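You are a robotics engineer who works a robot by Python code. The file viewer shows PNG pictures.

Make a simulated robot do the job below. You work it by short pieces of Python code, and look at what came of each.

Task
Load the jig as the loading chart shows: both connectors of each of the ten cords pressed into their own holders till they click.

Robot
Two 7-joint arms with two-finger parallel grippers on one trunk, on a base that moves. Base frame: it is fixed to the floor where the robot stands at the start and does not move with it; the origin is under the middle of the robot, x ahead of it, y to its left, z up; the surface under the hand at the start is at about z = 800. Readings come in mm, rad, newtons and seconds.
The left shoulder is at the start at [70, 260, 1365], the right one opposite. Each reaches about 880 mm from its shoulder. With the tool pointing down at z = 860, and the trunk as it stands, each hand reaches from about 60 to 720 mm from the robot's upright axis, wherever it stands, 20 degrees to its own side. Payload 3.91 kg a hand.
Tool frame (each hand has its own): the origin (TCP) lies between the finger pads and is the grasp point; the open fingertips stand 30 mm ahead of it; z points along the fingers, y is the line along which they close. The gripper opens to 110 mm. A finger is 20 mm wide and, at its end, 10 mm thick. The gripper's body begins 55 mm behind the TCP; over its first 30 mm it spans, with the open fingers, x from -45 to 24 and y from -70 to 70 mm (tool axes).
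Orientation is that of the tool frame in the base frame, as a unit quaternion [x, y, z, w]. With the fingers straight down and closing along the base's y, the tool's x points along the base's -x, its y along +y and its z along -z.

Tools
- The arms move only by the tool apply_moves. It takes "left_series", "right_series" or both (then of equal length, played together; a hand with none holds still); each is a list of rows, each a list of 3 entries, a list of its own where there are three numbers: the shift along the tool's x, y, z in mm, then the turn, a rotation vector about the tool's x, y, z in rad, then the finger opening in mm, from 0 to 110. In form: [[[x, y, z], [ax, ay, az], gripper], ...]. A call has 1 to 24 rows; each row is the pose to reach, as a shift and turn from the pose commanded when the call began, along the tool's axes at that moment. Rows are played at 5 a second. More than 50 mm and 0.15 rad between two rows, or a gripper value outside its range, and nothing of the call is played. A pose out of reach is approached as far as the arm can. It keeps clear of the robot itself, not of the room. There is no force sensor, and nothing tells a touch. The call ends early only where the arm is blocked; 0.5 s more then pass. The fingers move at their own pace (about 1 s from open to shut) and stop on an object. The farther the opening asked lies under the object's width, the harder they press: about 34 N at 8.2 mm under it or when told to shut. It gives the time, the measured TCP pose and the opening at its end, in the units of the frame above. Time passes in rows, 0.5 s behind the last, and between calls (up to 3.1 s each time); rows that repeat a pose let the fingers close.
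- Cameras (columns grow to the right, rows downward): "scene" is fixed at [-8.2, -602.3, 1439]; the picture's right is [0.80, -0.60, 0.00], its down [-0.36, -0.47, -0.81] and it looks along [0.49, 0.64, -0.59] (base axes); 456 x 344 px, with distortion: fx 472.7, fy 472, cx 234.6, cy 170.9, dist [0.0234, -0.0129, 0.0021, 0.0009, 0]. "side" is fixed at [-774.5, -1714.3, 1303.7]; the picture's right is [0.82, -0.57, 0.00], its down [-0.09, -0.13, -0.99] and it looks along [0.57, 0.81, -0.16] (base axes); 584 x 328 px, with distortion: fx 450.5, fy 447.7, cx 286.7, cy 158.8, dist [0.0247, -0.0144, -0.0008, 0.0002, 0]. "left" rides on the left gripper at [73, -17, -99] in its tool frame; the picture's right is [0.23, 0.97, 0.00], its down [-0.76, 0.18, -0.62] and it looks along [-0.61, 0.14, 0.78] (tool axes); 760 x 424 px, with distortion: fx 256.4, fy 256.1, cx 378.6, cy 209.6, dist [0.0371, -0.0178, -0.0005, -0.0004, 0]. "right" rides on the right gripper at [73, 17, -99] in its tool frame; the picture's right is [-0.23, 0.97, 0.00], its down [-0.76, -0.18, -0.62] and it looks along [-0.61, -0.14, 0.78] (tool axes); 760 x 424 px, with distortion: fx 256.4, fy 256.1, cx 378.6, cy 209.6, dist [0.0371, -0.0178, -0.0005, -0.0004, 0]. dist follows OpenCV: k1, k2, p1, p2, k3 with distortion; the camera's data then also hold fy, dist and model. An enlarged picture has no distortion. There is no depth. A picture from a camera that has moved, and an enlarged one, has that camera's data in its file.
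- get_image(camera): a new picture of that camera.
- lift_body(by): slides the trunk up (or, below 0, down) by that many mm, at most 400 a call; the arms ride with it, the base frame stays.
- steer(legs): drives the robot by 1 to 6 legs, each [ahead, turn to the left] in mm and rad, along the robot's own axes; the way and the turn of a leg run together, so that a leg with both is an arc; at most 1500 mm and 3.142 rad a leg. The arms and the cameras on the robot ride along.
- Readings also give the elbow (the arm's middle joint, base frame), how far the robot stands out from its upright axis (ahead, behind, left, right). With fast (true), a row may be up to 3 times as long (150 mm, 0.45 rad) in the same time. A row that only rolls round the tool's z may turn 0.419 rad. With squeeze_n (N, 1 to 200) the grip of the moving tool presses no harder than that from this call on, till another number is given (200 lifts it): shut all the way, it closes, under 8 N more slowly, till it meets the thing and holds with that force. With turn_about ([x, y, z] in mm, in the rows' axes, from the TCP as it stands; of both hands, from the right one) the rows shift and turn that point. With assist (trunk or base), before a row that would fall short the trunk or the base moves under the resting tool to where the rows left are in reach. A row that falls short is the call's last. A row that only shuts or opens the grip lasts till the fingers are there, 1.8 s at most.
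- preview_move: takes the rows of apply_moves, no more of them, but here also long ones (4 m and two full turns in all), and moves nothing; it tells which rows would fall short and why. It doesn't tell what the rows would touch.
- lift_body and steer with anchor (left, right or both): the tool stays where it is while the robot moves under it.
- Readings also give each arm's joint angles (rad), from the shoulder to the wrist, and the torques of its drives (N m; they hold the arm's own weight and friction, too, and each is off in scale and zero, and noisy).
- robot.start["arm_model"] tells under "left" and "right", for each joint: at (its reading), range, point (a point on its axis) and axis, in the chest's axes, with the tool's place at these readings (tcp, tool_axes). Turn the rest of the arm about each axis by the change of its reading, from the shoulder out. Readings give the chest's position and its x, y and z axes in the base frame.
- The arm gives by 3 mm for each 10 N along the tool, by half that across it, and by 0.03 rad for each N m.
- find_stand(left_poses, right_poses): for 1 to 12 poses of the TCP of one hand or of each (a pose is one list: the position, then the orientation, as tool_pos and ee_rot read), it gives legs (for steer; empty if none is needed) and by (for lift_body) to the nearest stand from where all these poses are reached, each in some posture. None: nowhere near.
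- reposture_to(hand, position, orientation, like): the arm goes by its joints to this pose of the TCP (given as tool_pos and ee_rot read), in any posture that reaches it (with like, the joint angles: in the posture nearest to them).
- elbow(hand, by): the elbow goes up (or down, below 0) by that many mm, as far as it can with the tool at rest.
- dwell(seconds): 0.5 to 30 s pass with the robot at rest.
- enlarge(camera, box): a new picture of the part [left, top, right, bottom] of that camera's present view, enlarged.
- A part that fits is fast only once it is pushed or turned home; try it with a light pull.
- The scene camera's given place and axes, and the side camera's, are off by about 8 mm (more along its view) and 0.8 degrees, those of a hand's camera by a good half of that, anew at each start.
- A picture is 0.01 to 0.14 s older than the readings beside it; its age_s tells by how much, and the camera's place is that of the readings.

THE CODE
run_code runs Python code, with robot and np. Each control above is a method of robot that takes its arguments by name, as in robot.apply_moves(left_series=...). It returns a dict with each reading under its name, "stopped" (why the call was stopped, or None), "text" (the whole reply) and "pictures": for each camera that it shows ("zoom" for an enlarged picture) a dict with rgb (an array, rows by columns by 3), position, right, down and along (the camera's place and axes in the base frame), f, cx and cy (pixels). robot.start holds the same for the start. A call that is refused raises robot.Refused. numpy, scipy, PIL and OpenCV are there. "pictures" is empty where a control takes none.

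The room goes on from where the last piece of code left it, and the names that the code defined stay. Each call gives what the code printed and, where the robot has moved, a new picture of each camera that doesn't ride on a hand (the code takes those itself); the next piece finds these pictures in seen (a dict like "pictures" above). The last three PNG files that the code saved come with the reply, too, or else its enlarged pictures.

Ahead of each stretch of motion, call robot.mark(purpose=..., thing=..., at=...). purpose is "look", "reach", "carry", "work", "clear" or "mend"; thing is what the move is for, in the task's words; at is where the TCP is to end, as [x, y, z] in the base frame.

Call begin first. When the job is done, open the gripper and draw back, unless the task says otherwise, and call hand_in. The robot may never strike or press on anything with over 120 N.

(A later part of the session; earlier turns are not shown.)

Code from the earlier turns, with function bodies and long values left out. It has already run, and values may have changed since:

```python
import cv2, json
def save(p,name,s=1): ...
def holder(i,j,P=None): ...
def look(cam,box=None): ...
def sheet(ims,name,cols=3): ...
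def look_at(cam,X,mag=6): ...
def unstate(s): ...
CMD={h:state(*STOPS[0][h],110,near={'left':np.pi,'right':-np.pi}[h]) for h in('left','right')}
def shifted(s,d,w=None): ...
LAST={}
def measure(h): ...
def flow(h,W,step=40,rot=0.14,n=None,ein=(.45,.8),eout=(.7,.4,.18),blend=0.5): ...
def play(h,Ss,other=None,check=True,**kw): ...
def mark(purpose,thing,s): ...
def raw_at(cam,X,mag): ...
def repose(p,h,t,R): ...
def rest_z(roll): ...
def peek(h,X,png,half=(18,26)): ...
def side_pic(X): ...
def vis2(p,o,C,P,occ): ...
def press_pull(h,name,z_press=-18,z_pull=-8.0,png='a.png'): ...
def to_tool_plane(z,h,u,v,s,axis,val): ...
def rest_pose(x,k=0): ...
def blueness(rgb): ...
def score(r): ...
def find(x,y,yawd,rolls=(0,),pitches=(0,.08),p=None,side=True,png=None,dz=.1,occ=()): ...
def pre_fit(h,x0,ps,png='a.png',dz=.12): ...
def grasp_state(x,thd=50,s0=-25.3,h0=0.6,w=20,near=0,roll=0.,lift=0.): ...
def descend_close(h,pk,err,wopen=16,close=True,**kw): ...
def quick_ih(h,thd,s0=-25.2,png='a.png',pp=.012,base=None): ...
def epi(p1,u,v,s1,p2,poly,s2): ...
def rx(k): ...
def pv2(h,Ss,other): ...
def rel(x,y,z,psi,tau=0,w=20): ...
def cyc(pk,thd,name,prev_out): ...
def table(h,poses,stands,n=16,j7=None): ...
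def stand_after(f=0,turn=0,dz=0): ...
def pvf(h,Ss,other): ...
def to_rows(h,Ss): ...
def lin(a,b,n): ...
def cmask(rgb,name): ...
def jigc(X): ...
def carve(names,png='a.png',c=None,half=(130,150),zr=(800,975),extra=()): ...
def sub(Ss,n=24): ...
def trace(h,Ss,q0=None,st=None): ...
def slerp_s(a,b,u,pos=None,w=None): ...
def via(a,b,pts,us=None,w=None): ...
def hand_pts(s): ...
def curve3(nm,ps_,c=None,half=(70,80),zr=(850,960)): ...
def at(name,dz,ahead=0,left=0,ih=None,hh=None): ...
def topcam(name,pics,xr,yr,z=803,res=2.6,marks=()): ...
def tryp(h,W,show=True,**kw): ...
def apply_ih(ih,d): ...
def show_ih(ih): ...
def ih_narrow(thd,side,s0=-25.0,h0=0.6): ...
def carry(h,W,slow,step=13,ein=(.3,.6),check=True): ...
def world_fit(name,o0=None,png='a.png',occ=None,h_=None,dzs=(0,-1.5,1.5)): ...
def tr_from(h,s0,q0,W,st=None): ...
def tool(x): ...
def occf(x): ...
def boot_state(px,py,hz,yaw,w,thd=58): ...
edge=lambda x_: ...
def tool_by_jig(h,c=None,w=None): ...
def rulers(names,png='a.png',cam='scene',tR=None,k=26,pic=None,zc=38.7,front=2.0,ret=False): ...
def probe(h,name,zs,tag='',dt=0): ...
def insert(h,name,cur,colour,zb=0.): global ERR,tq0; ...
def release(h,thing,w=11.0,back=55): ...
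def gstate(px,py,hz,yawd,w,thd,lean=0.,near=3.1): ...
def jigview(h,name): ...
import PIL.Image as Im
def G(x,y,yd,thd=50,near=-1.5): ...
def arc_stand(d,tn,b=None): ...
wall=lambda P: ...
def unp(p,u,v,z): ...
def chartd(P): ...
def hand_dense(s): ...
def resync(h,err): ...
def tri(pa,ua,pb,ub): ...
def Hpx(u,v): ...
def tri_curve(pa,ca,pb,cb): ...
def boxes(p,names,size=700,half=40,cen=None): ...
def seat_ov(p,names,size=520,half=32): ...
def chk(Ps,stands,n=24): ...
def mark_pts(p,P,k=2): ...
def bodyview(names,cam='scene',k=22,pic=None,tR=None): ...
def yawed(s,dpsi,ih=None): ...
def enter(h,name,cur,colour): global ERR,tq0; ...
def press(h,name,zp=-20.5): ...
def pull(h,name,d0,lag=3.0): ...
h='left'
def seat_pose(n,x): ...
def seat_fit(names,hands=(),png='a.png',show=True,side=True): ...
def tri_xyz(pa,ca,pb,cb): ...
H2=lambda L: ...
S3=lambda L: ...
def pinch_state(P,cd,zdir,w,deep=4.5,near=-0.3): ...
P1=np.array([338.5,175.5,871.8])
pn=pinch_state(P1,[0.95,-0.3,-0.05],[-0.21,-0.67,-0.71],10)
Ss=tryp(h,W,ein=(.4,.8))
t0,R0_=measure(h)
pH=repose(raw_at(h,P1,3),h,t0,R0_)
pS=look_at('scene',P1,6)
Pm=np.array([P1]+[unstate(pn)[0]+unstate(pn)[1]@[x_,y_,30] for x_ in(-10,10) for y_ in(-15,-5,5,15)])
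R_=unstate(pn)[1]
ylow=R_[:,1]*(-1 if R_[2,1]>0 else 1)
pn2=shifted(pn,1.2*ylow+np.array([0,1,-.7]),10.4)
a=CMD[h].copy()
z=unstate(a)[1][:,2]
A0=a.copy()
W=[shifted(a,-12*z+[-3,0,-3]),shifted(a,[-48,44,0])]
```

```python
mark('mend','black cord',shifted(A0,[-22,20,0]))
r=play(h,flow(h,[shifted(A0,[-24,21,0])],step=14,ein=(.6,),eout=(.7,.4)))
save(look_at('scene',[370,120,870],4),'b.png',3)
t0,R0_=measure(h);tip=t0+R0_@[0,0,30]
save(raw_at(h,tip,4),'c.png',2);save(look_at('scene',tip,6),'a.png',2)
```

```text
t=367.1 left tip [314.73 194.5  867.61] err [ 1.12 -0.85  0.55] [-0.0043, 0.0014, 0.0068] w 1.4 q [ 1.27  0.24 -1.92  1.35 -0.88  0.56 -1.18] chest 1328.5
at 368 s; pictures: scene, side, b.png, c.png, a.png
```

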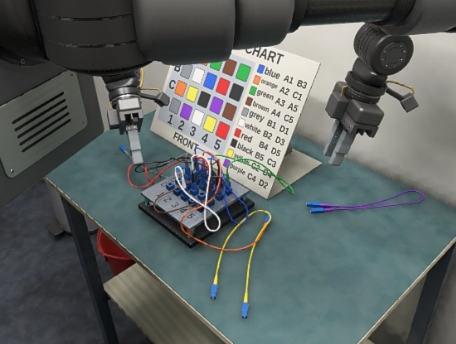

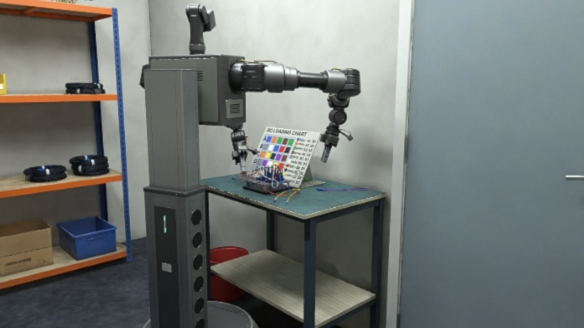

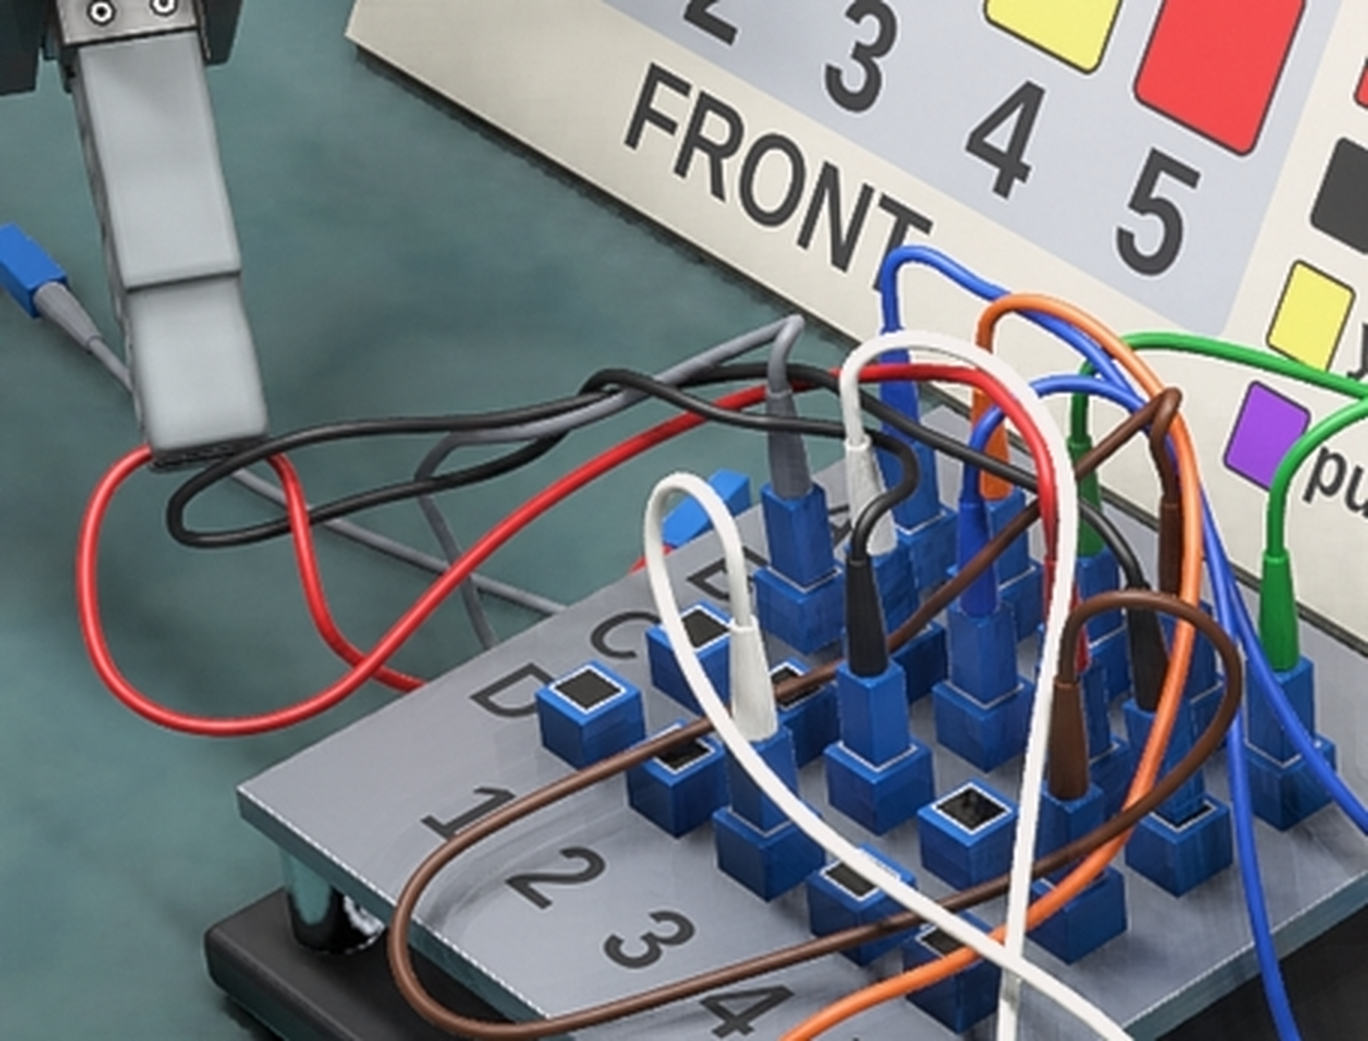

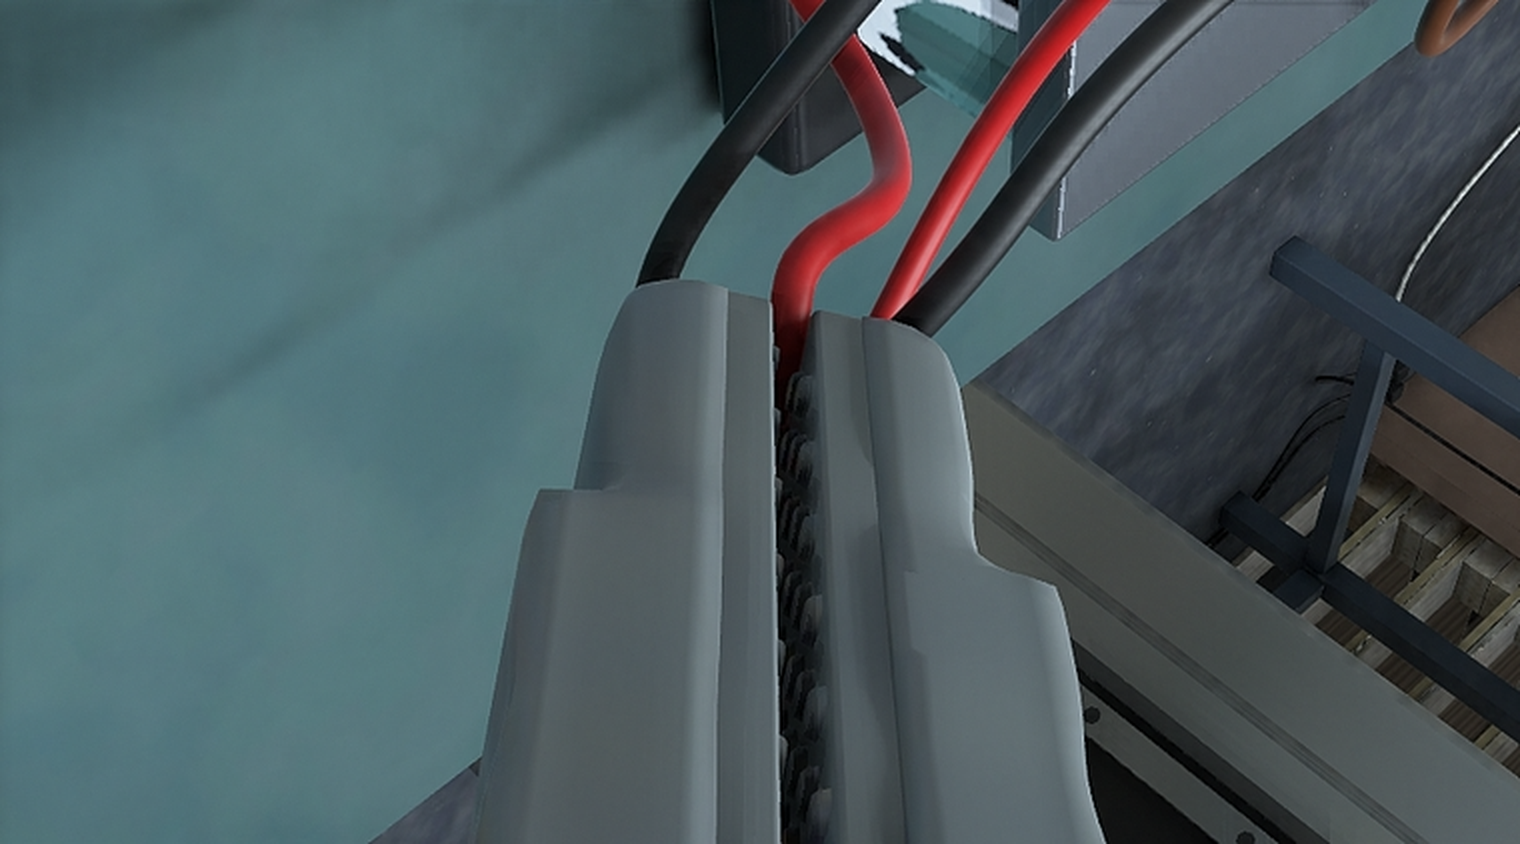

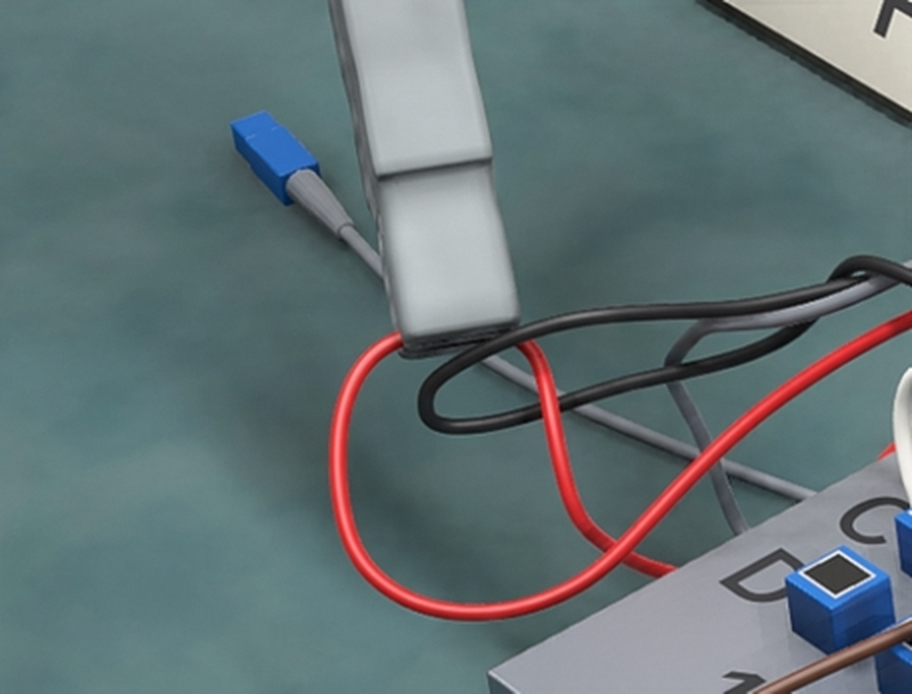

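```python
names=['A1','A2','A3','A4','A5','B1','B2','B3','B4','B5','C3','C5','D3']
rulers(names,'a.png')
pS=look_at('scene',holder(1.2,2)+[0,0,15],5.5);P=np.array([holder(i,j) for i in range(4) for j in range(5)])
Im.fromarray(mark_pts(pS,P,3)).save('b.png')
pD=look_at('side',holder(1.2,2)+[0,0,20],6);Im.fromarray(mark_pts(pD,P,4)[350:1000,600:1800]).save('c.png')
```

```text
at 368 s; pictures: a.png, b.png, c.png
```

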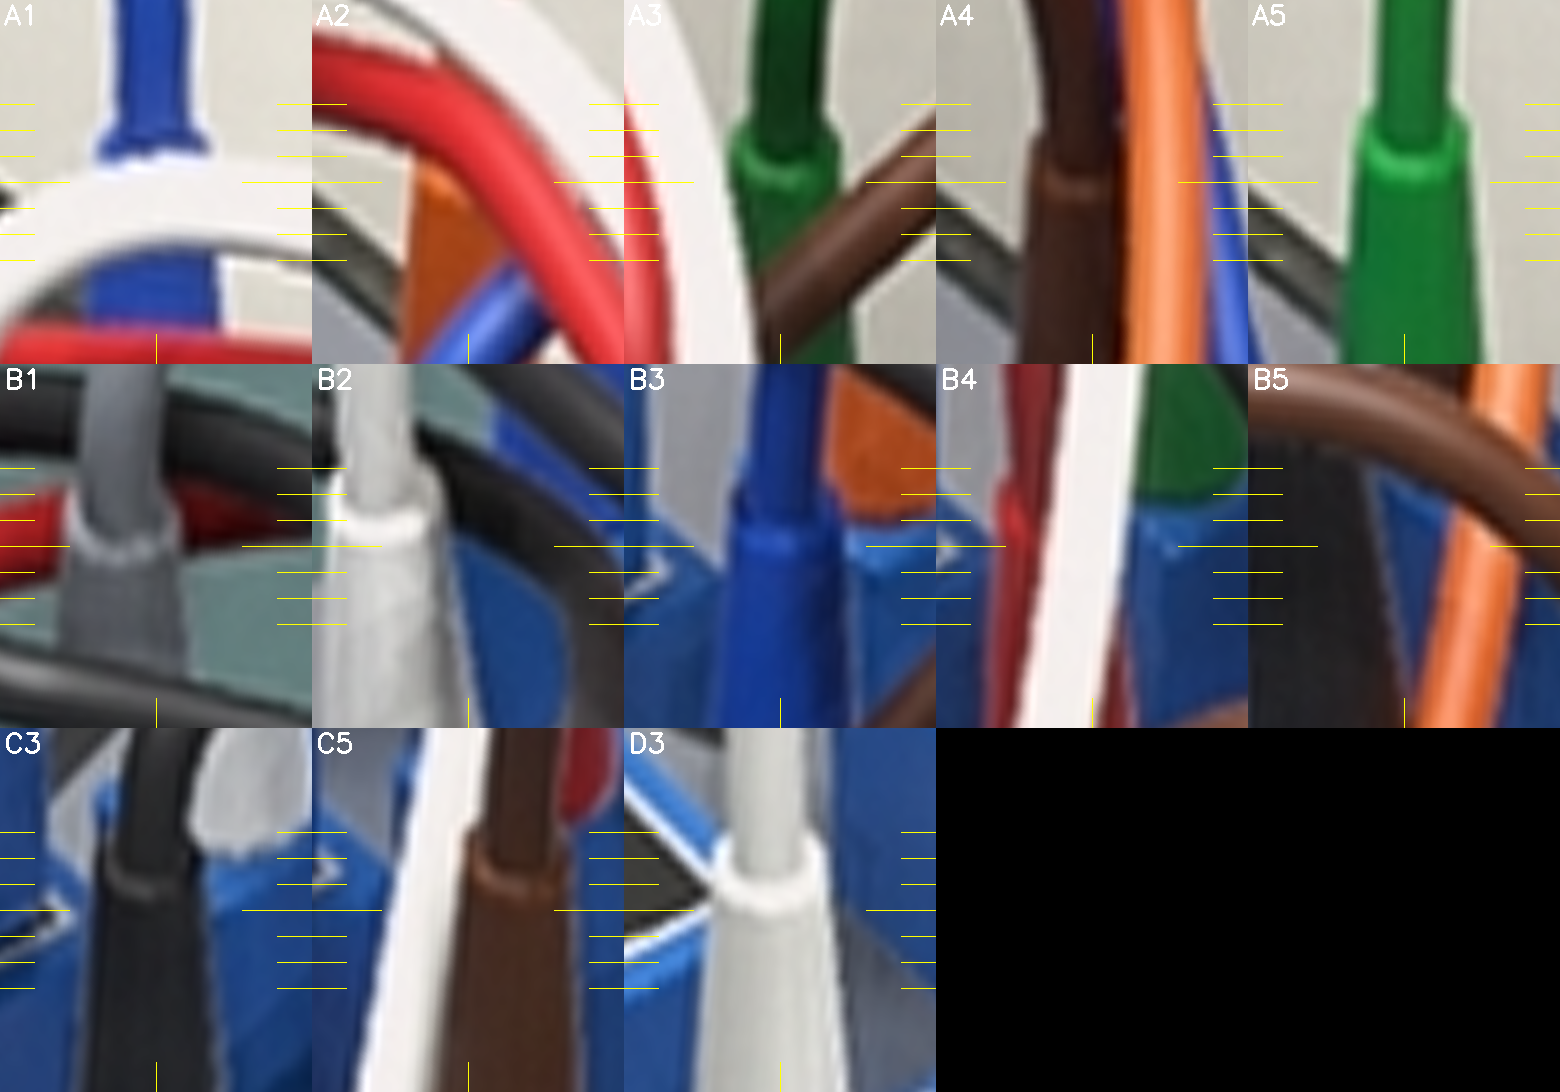

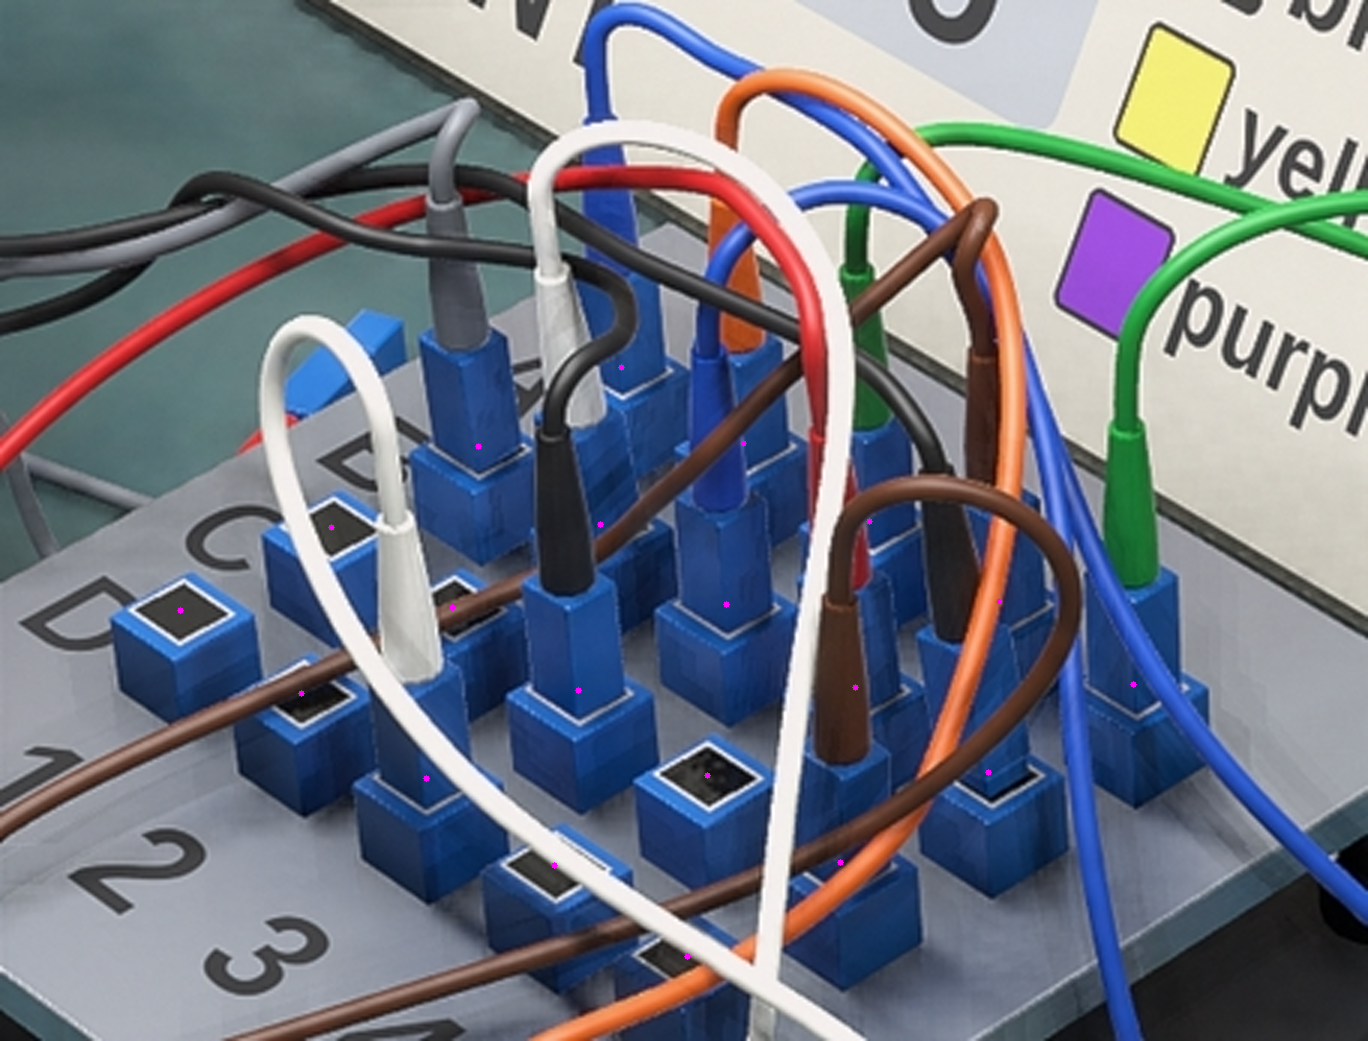

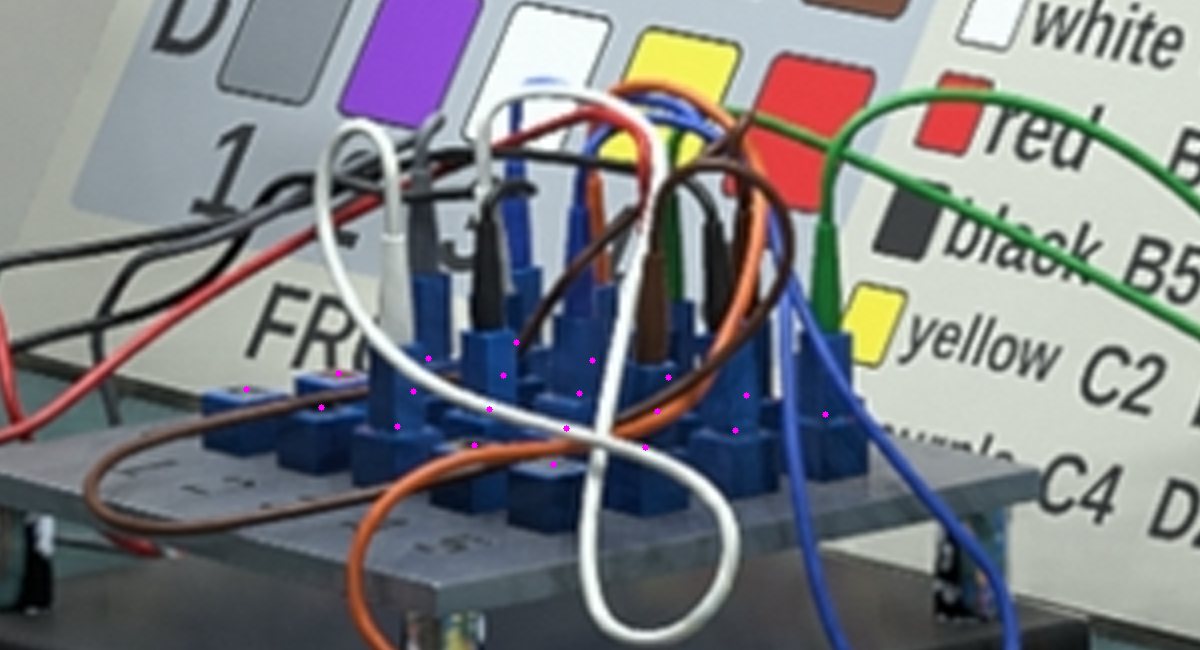

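```python
a=CMD[h].copy();print(np.round(a,2))
mark('mend','red cord',[275,230,865,0,0,0,0])
s1=np.array([314,214,868,0.0,-0.05,-0.66,0.7]);s2=np.array([297,228,868,0.35,-0.03,-0.5,0.7])
Ss=tryp(h,[s1,s2],step=14,ein=(.5,),eout=(.7,.4))
r=play(h,Ss)
t0,R0_=measure(h);tip=t0+R0_@[0,0,30]
save(raw_at(h,tip,2.5),'c.png',2);save(look_at('scene',[340,190,850],5),'a.png',2)
```

```text
[313.61 195.35 867.06  -0.26  -0.07  -0.78   0.7 ]
7 ok q3 max -1.78 j5 min -0.86 j6 min -0.18 j2 min 0.27 end [ 1.2   0.49 -1.78  1.85 -0.83 -0.18 -0.51]
t=369.3 left tip [297.61 227.54 868.23] err [ 0.61 -0.46  0.23] [-0.0089, 0.0108, -0.0009] w 1.3 q [ 1.2   0.5  -1.78  1.86 -0.82 -0.18 -0.52] chest 1331.6
at 372 s; pictures: scene, side, c.png, a.png
```

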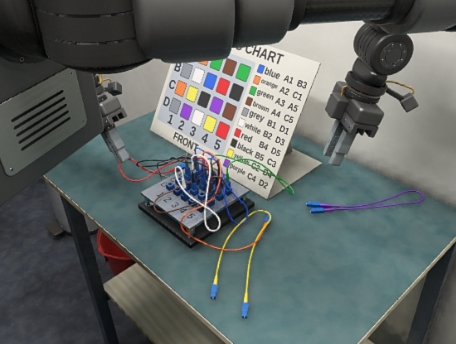

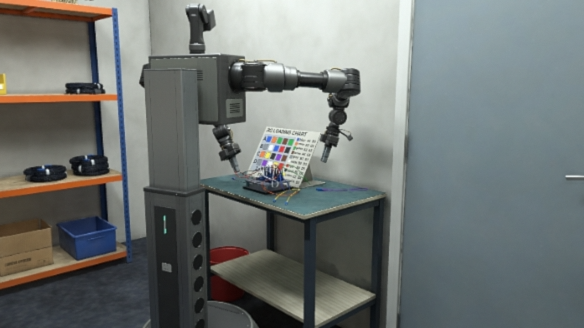

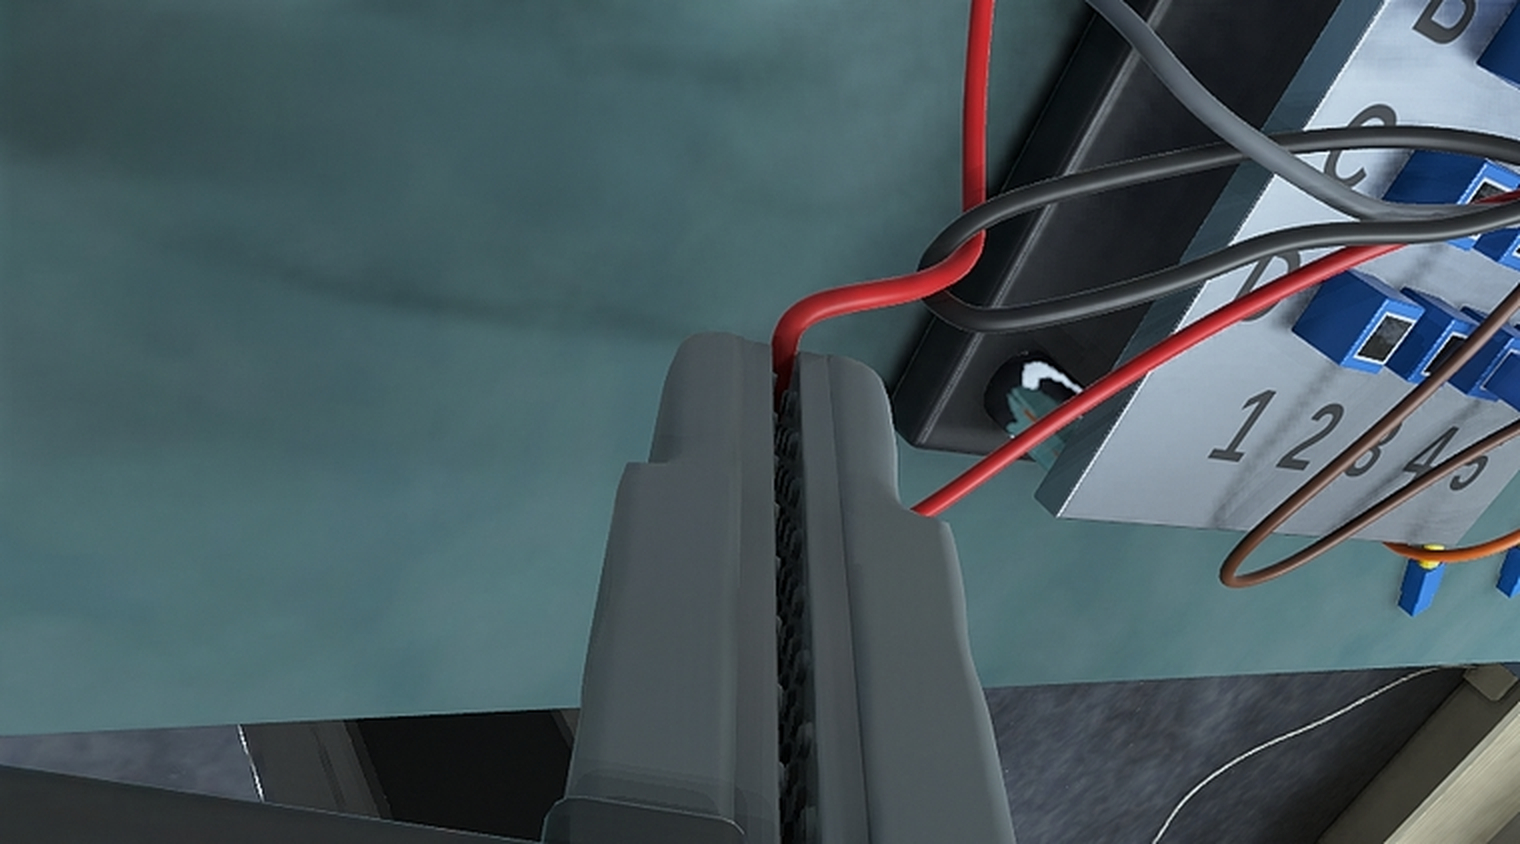

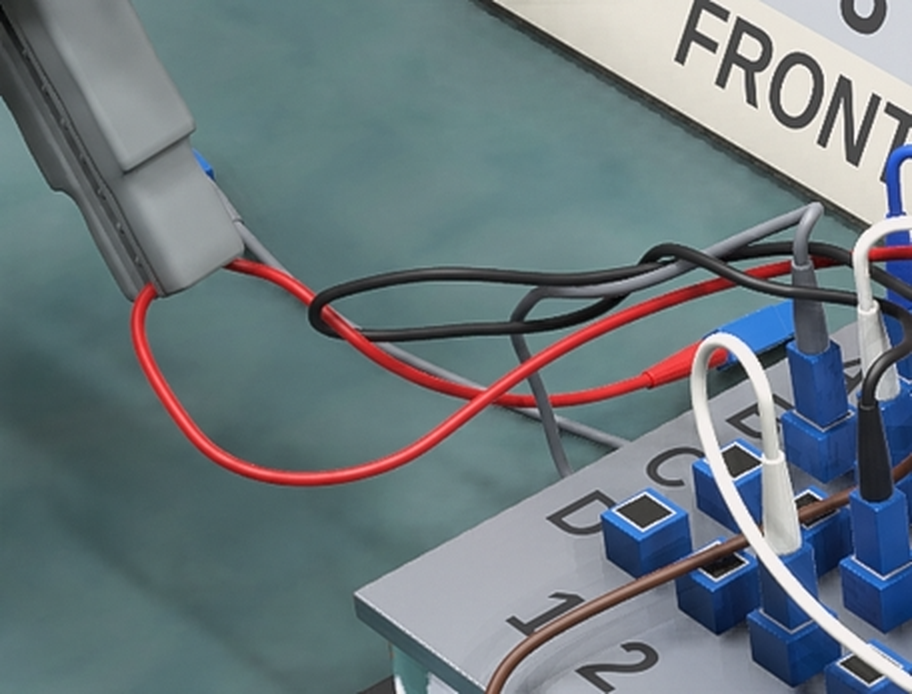

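```python
s3=np.array([277,251,868,0.62,-0.02,-0.36,0.7])
r=play(h,tryp(h,[s3],step=12,ein=(.5,),eout=(.7,.4)))
t0,R0_=measure(h);tip=t0+R0_@[0,0,30]
pH=repose(raw_at(h,[335,195,845],2.0),h,t0,R0_);pS=look_at('scene',[340,190,850],4.5)
save(pH,'c.png',2);save(pS,'a.png',3)
```

```text
4 ok q3 max -1.79 j5 min -0.93 j6 min -0.41 j2 min 0.50 end [ 1.21  0.5  -1.8   1.98 -0.93 -0.41 -0.14]
t=372.9 left tip [279.47 250.23 868.14] err [ 2.47 -0.77  0.14] [-0.0034, 0.0081, 0.0016] w 1.3 q [ 1.23  0.5  -1.82  2.   -0.92 -0.41 -0.12] chest 1329.7
at 374 s; pictures: scene, side, c.png, a.png
```

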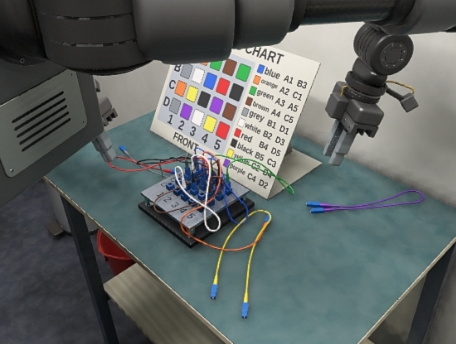

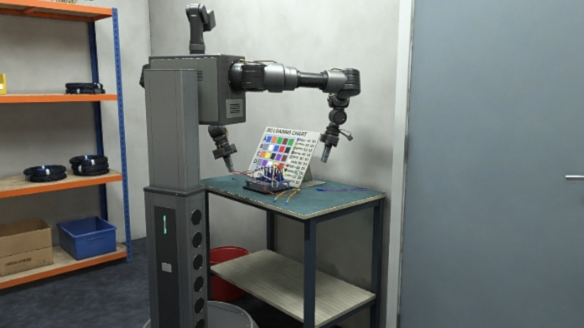

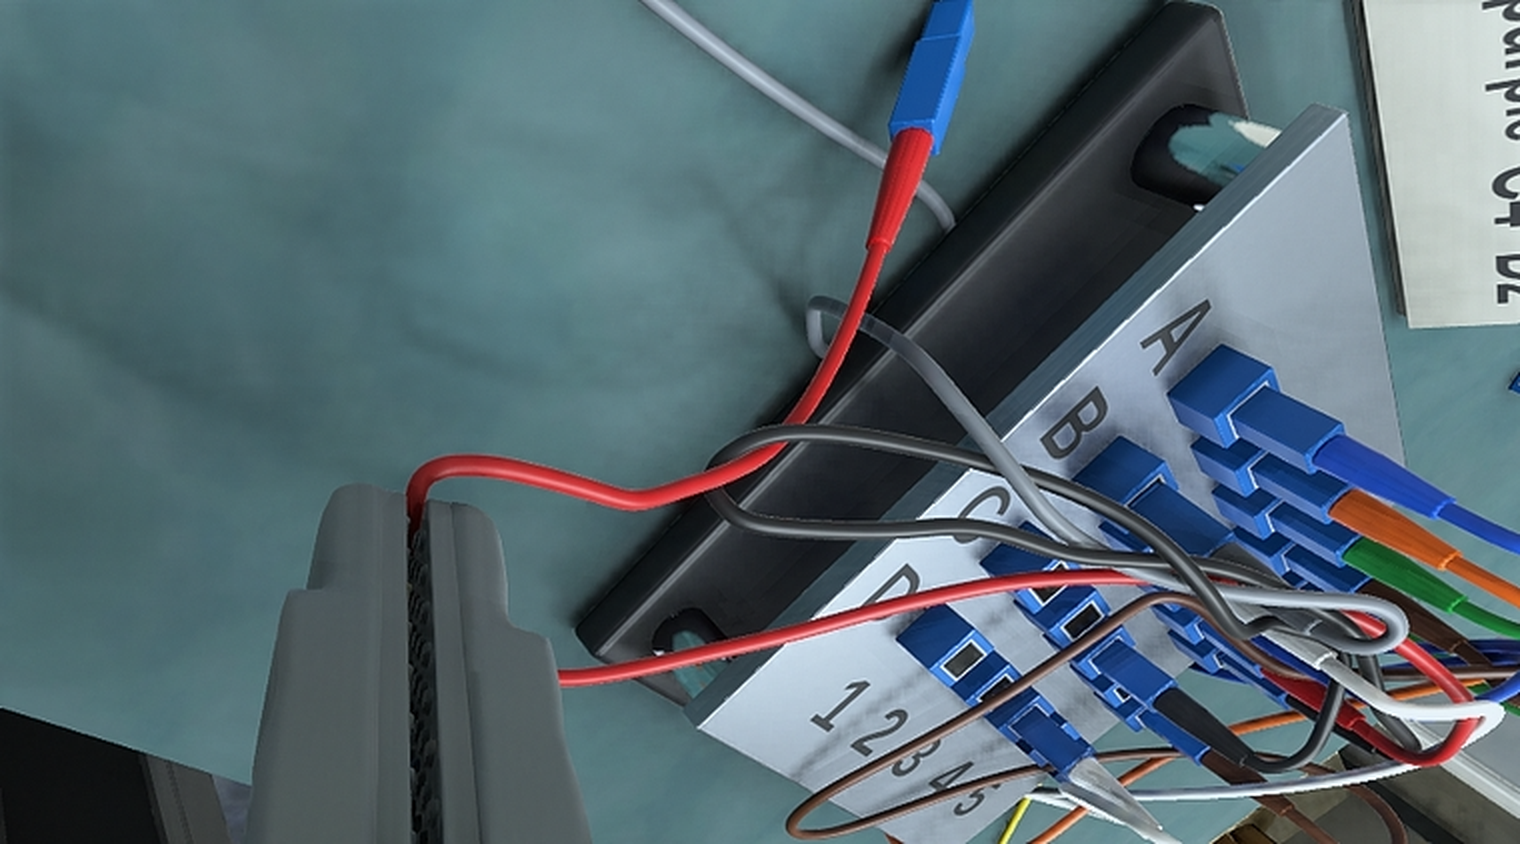

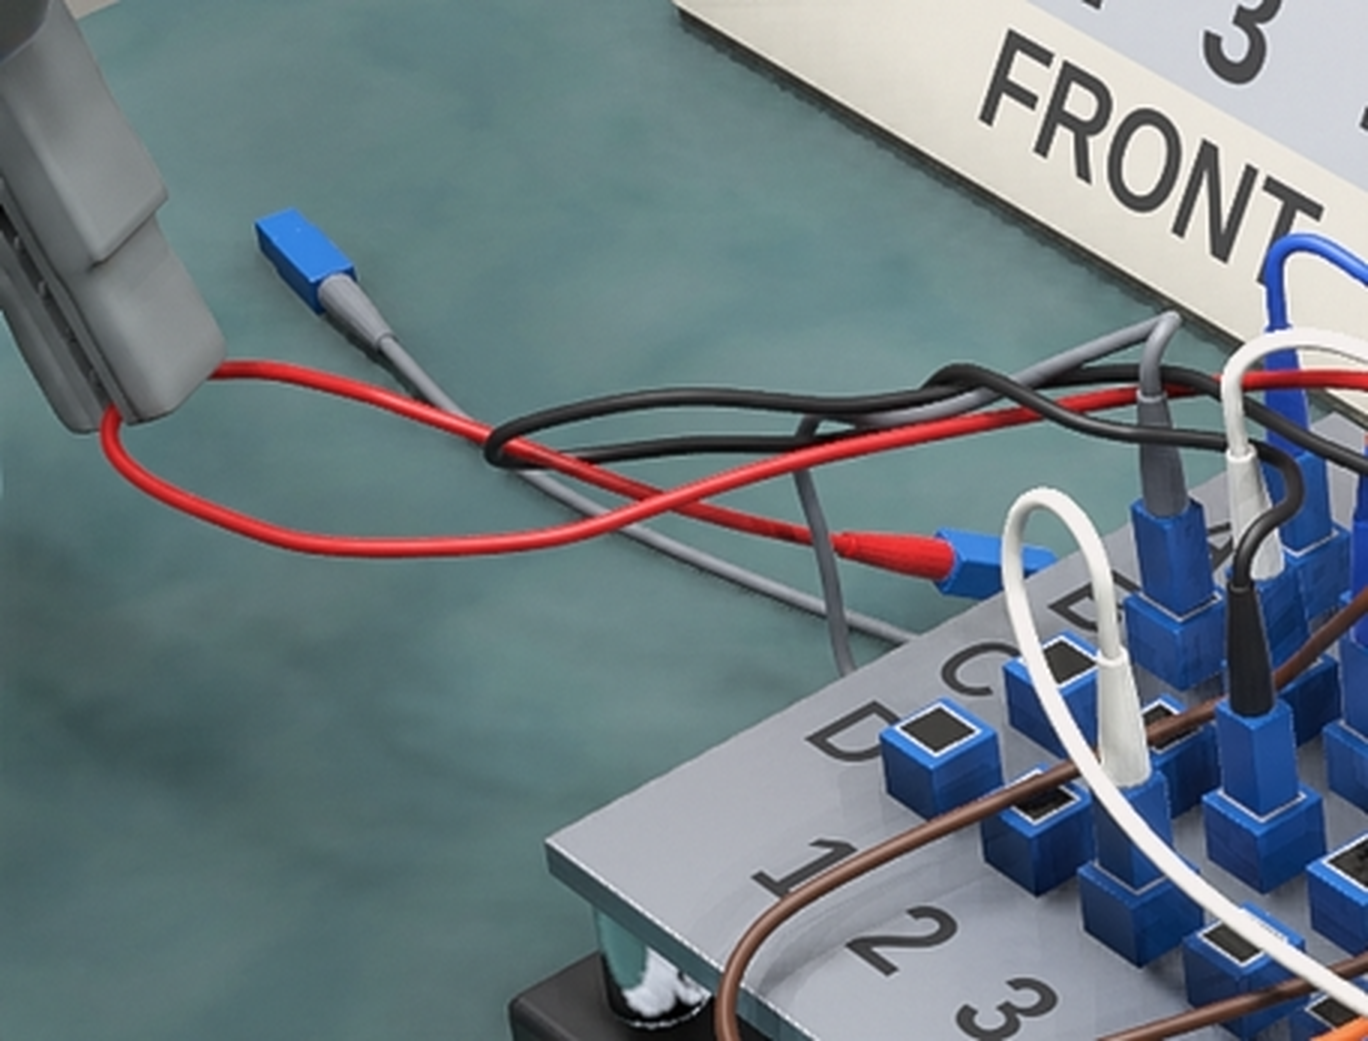

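```python
s4=np.array([250,222,868,0.75,-0.03,-0.25,0.7]);s5=np.array([230,180,868,0.9,-0.05,-0.12,0.7])
Ss=tryp(h,[s4,s5],step=14,ein=(.5,),eout=(.7,.4));print([round(np.linalg.norm(s[:3]-[392,122,885])) for s in Ss])
r=play(h,Ss)
t0,R0_=measure(h);tip=t0+R0_@[0,0,30]
pH=repose(raw_at(h,[315,185,845],2.0),h,t0,R0_);pS=look_at('scene',[310,170,850],4.5)
save(pH,'c.png',2);save(pS,'a.png',3)
```

```text
8 ok q3 max -1.83 j5 min -1.26 j6 min -0.51 j2 min 0.14 end [ 1.26  0.14 -1.89  2.06 -1.26 -0.48  0.71]
[173, 173, 173, 172, 172, 172, 172, 173]
t=376.3 left tip [230.09 180.13 867.32] err [ 0.09  0.13 -0.68] [0.0016, 0.0026, 0.0012] w 1.3 q [ 1.3   0.13 -1.94  2.06 -1.2  -0.48  0.72] chest 1332.8
at 376 s; pictures: scene, side, c.png, a.png
```

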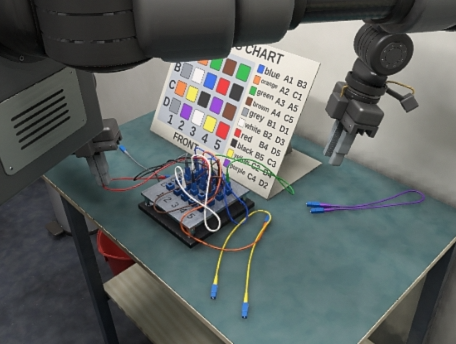

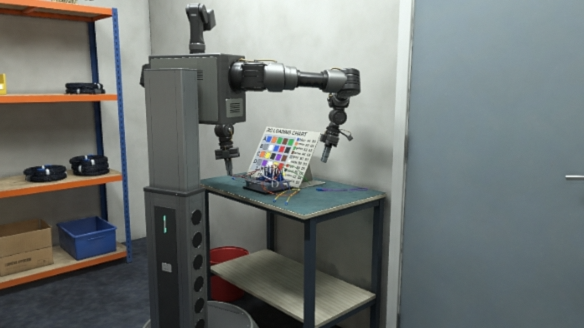

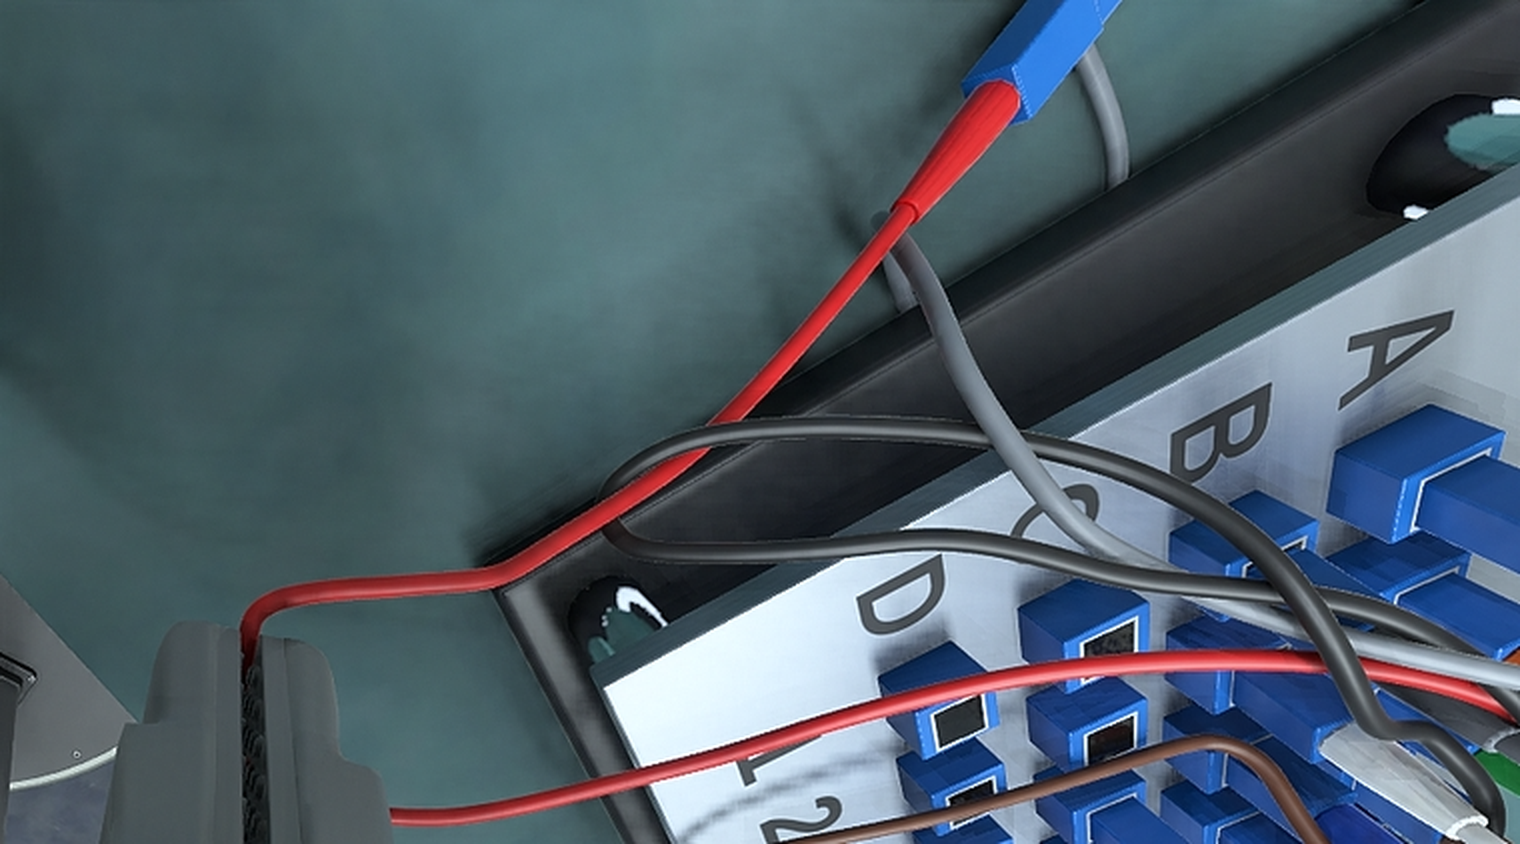

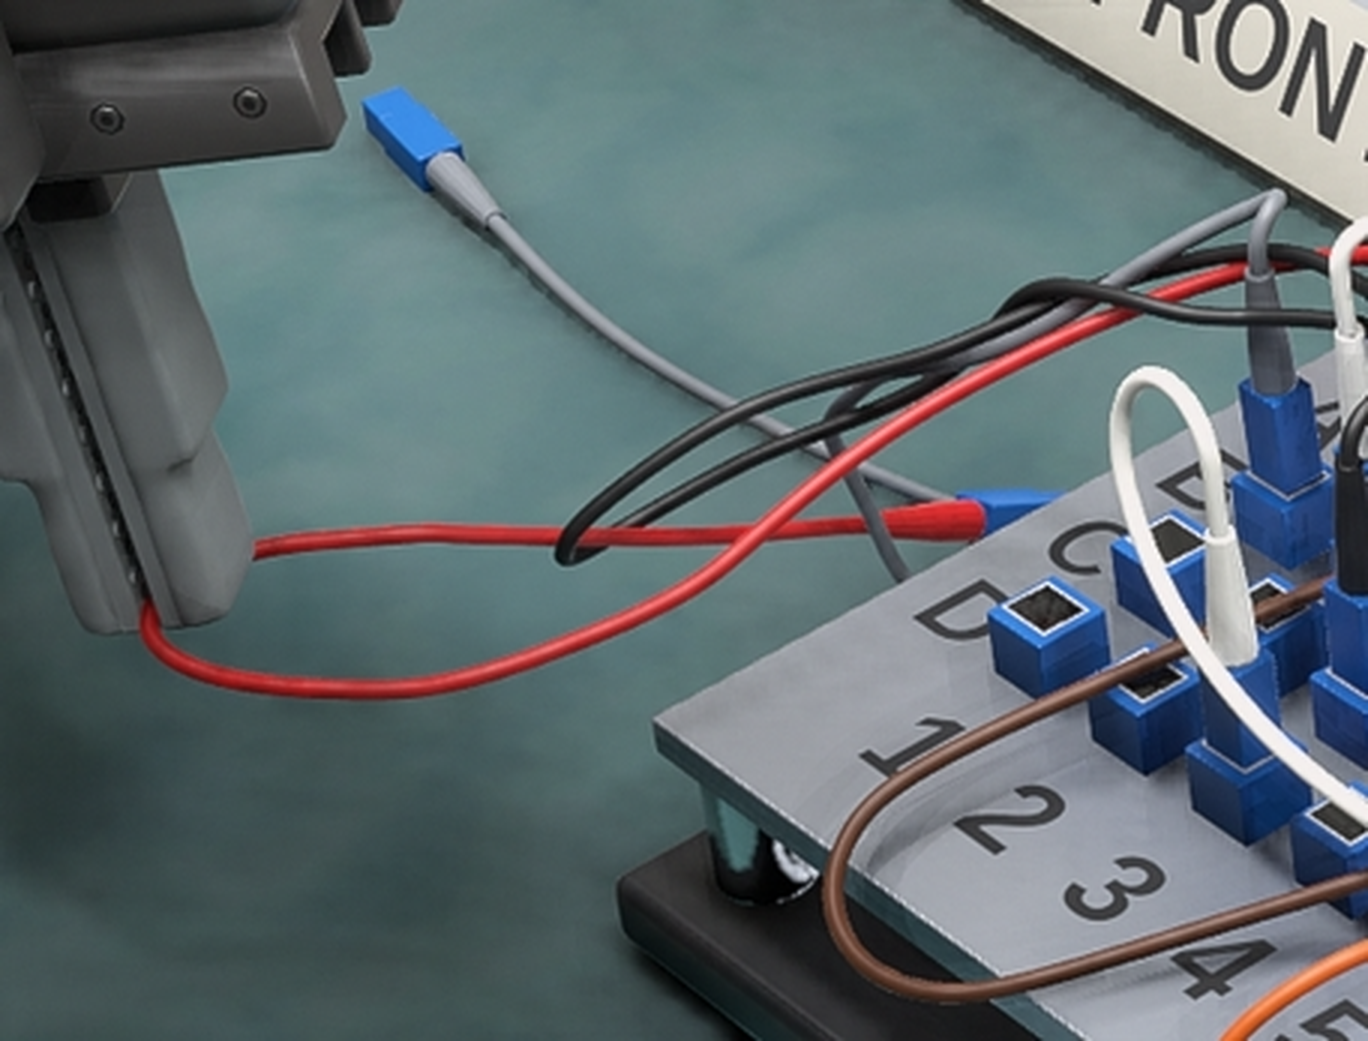

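```python
a=CMD[h].copy()
r=play(h,[shifted(a,[1,0,-8]),shifted(a,[2,-1,-14]),shifted(a,[2,-1,-14],12)],check=False)
b_=CMD[h].copy()
Ss=tryp(h,[shifted(b_,[2,0,22]),np.array([262,182,888,0.0,0,-0.1,12])],step=16,ein=(.5,),eout=(.7,.4))
r=play(h,Ss)
t0,R0_=measure(h)
pH=repose(raw_at(h,[300,180,840],2.0),h,t0,R0_);pS=look_at('scene',[300,170,840],4.5)
save(pH,'c.png',2);save(pS,'a.png',3)
```

```text
t=377.4 left tip [231.98 178.56 853.81] err [-0.02 -0.44 -0.19] [-0.0006, 0.002, 0.003] w 12.5 q [ 1.27  0.13 -1.95  2.02 -1.18 -0.49  0.68] chest 1332.7
9 ok q3 max -1.93 j5 min -1.20 j6 min -0.48 j2 min 0.08 end [ 1.4   0.08 -1.96  1.95 -1.16 -0.28 -0.23]
t=379.7 left tip [262.98 182.83 887.79] err [ 0.98  0.83 -0.21] [-0.0009, 0.0024, 0.0065] w 12.5 q [ 1.41  0.08 -1.96  1.96 -1.16 -0.28 -0.21] chest 1330.4
at 380 s; pictures: scene, side, c.png, a.png
```

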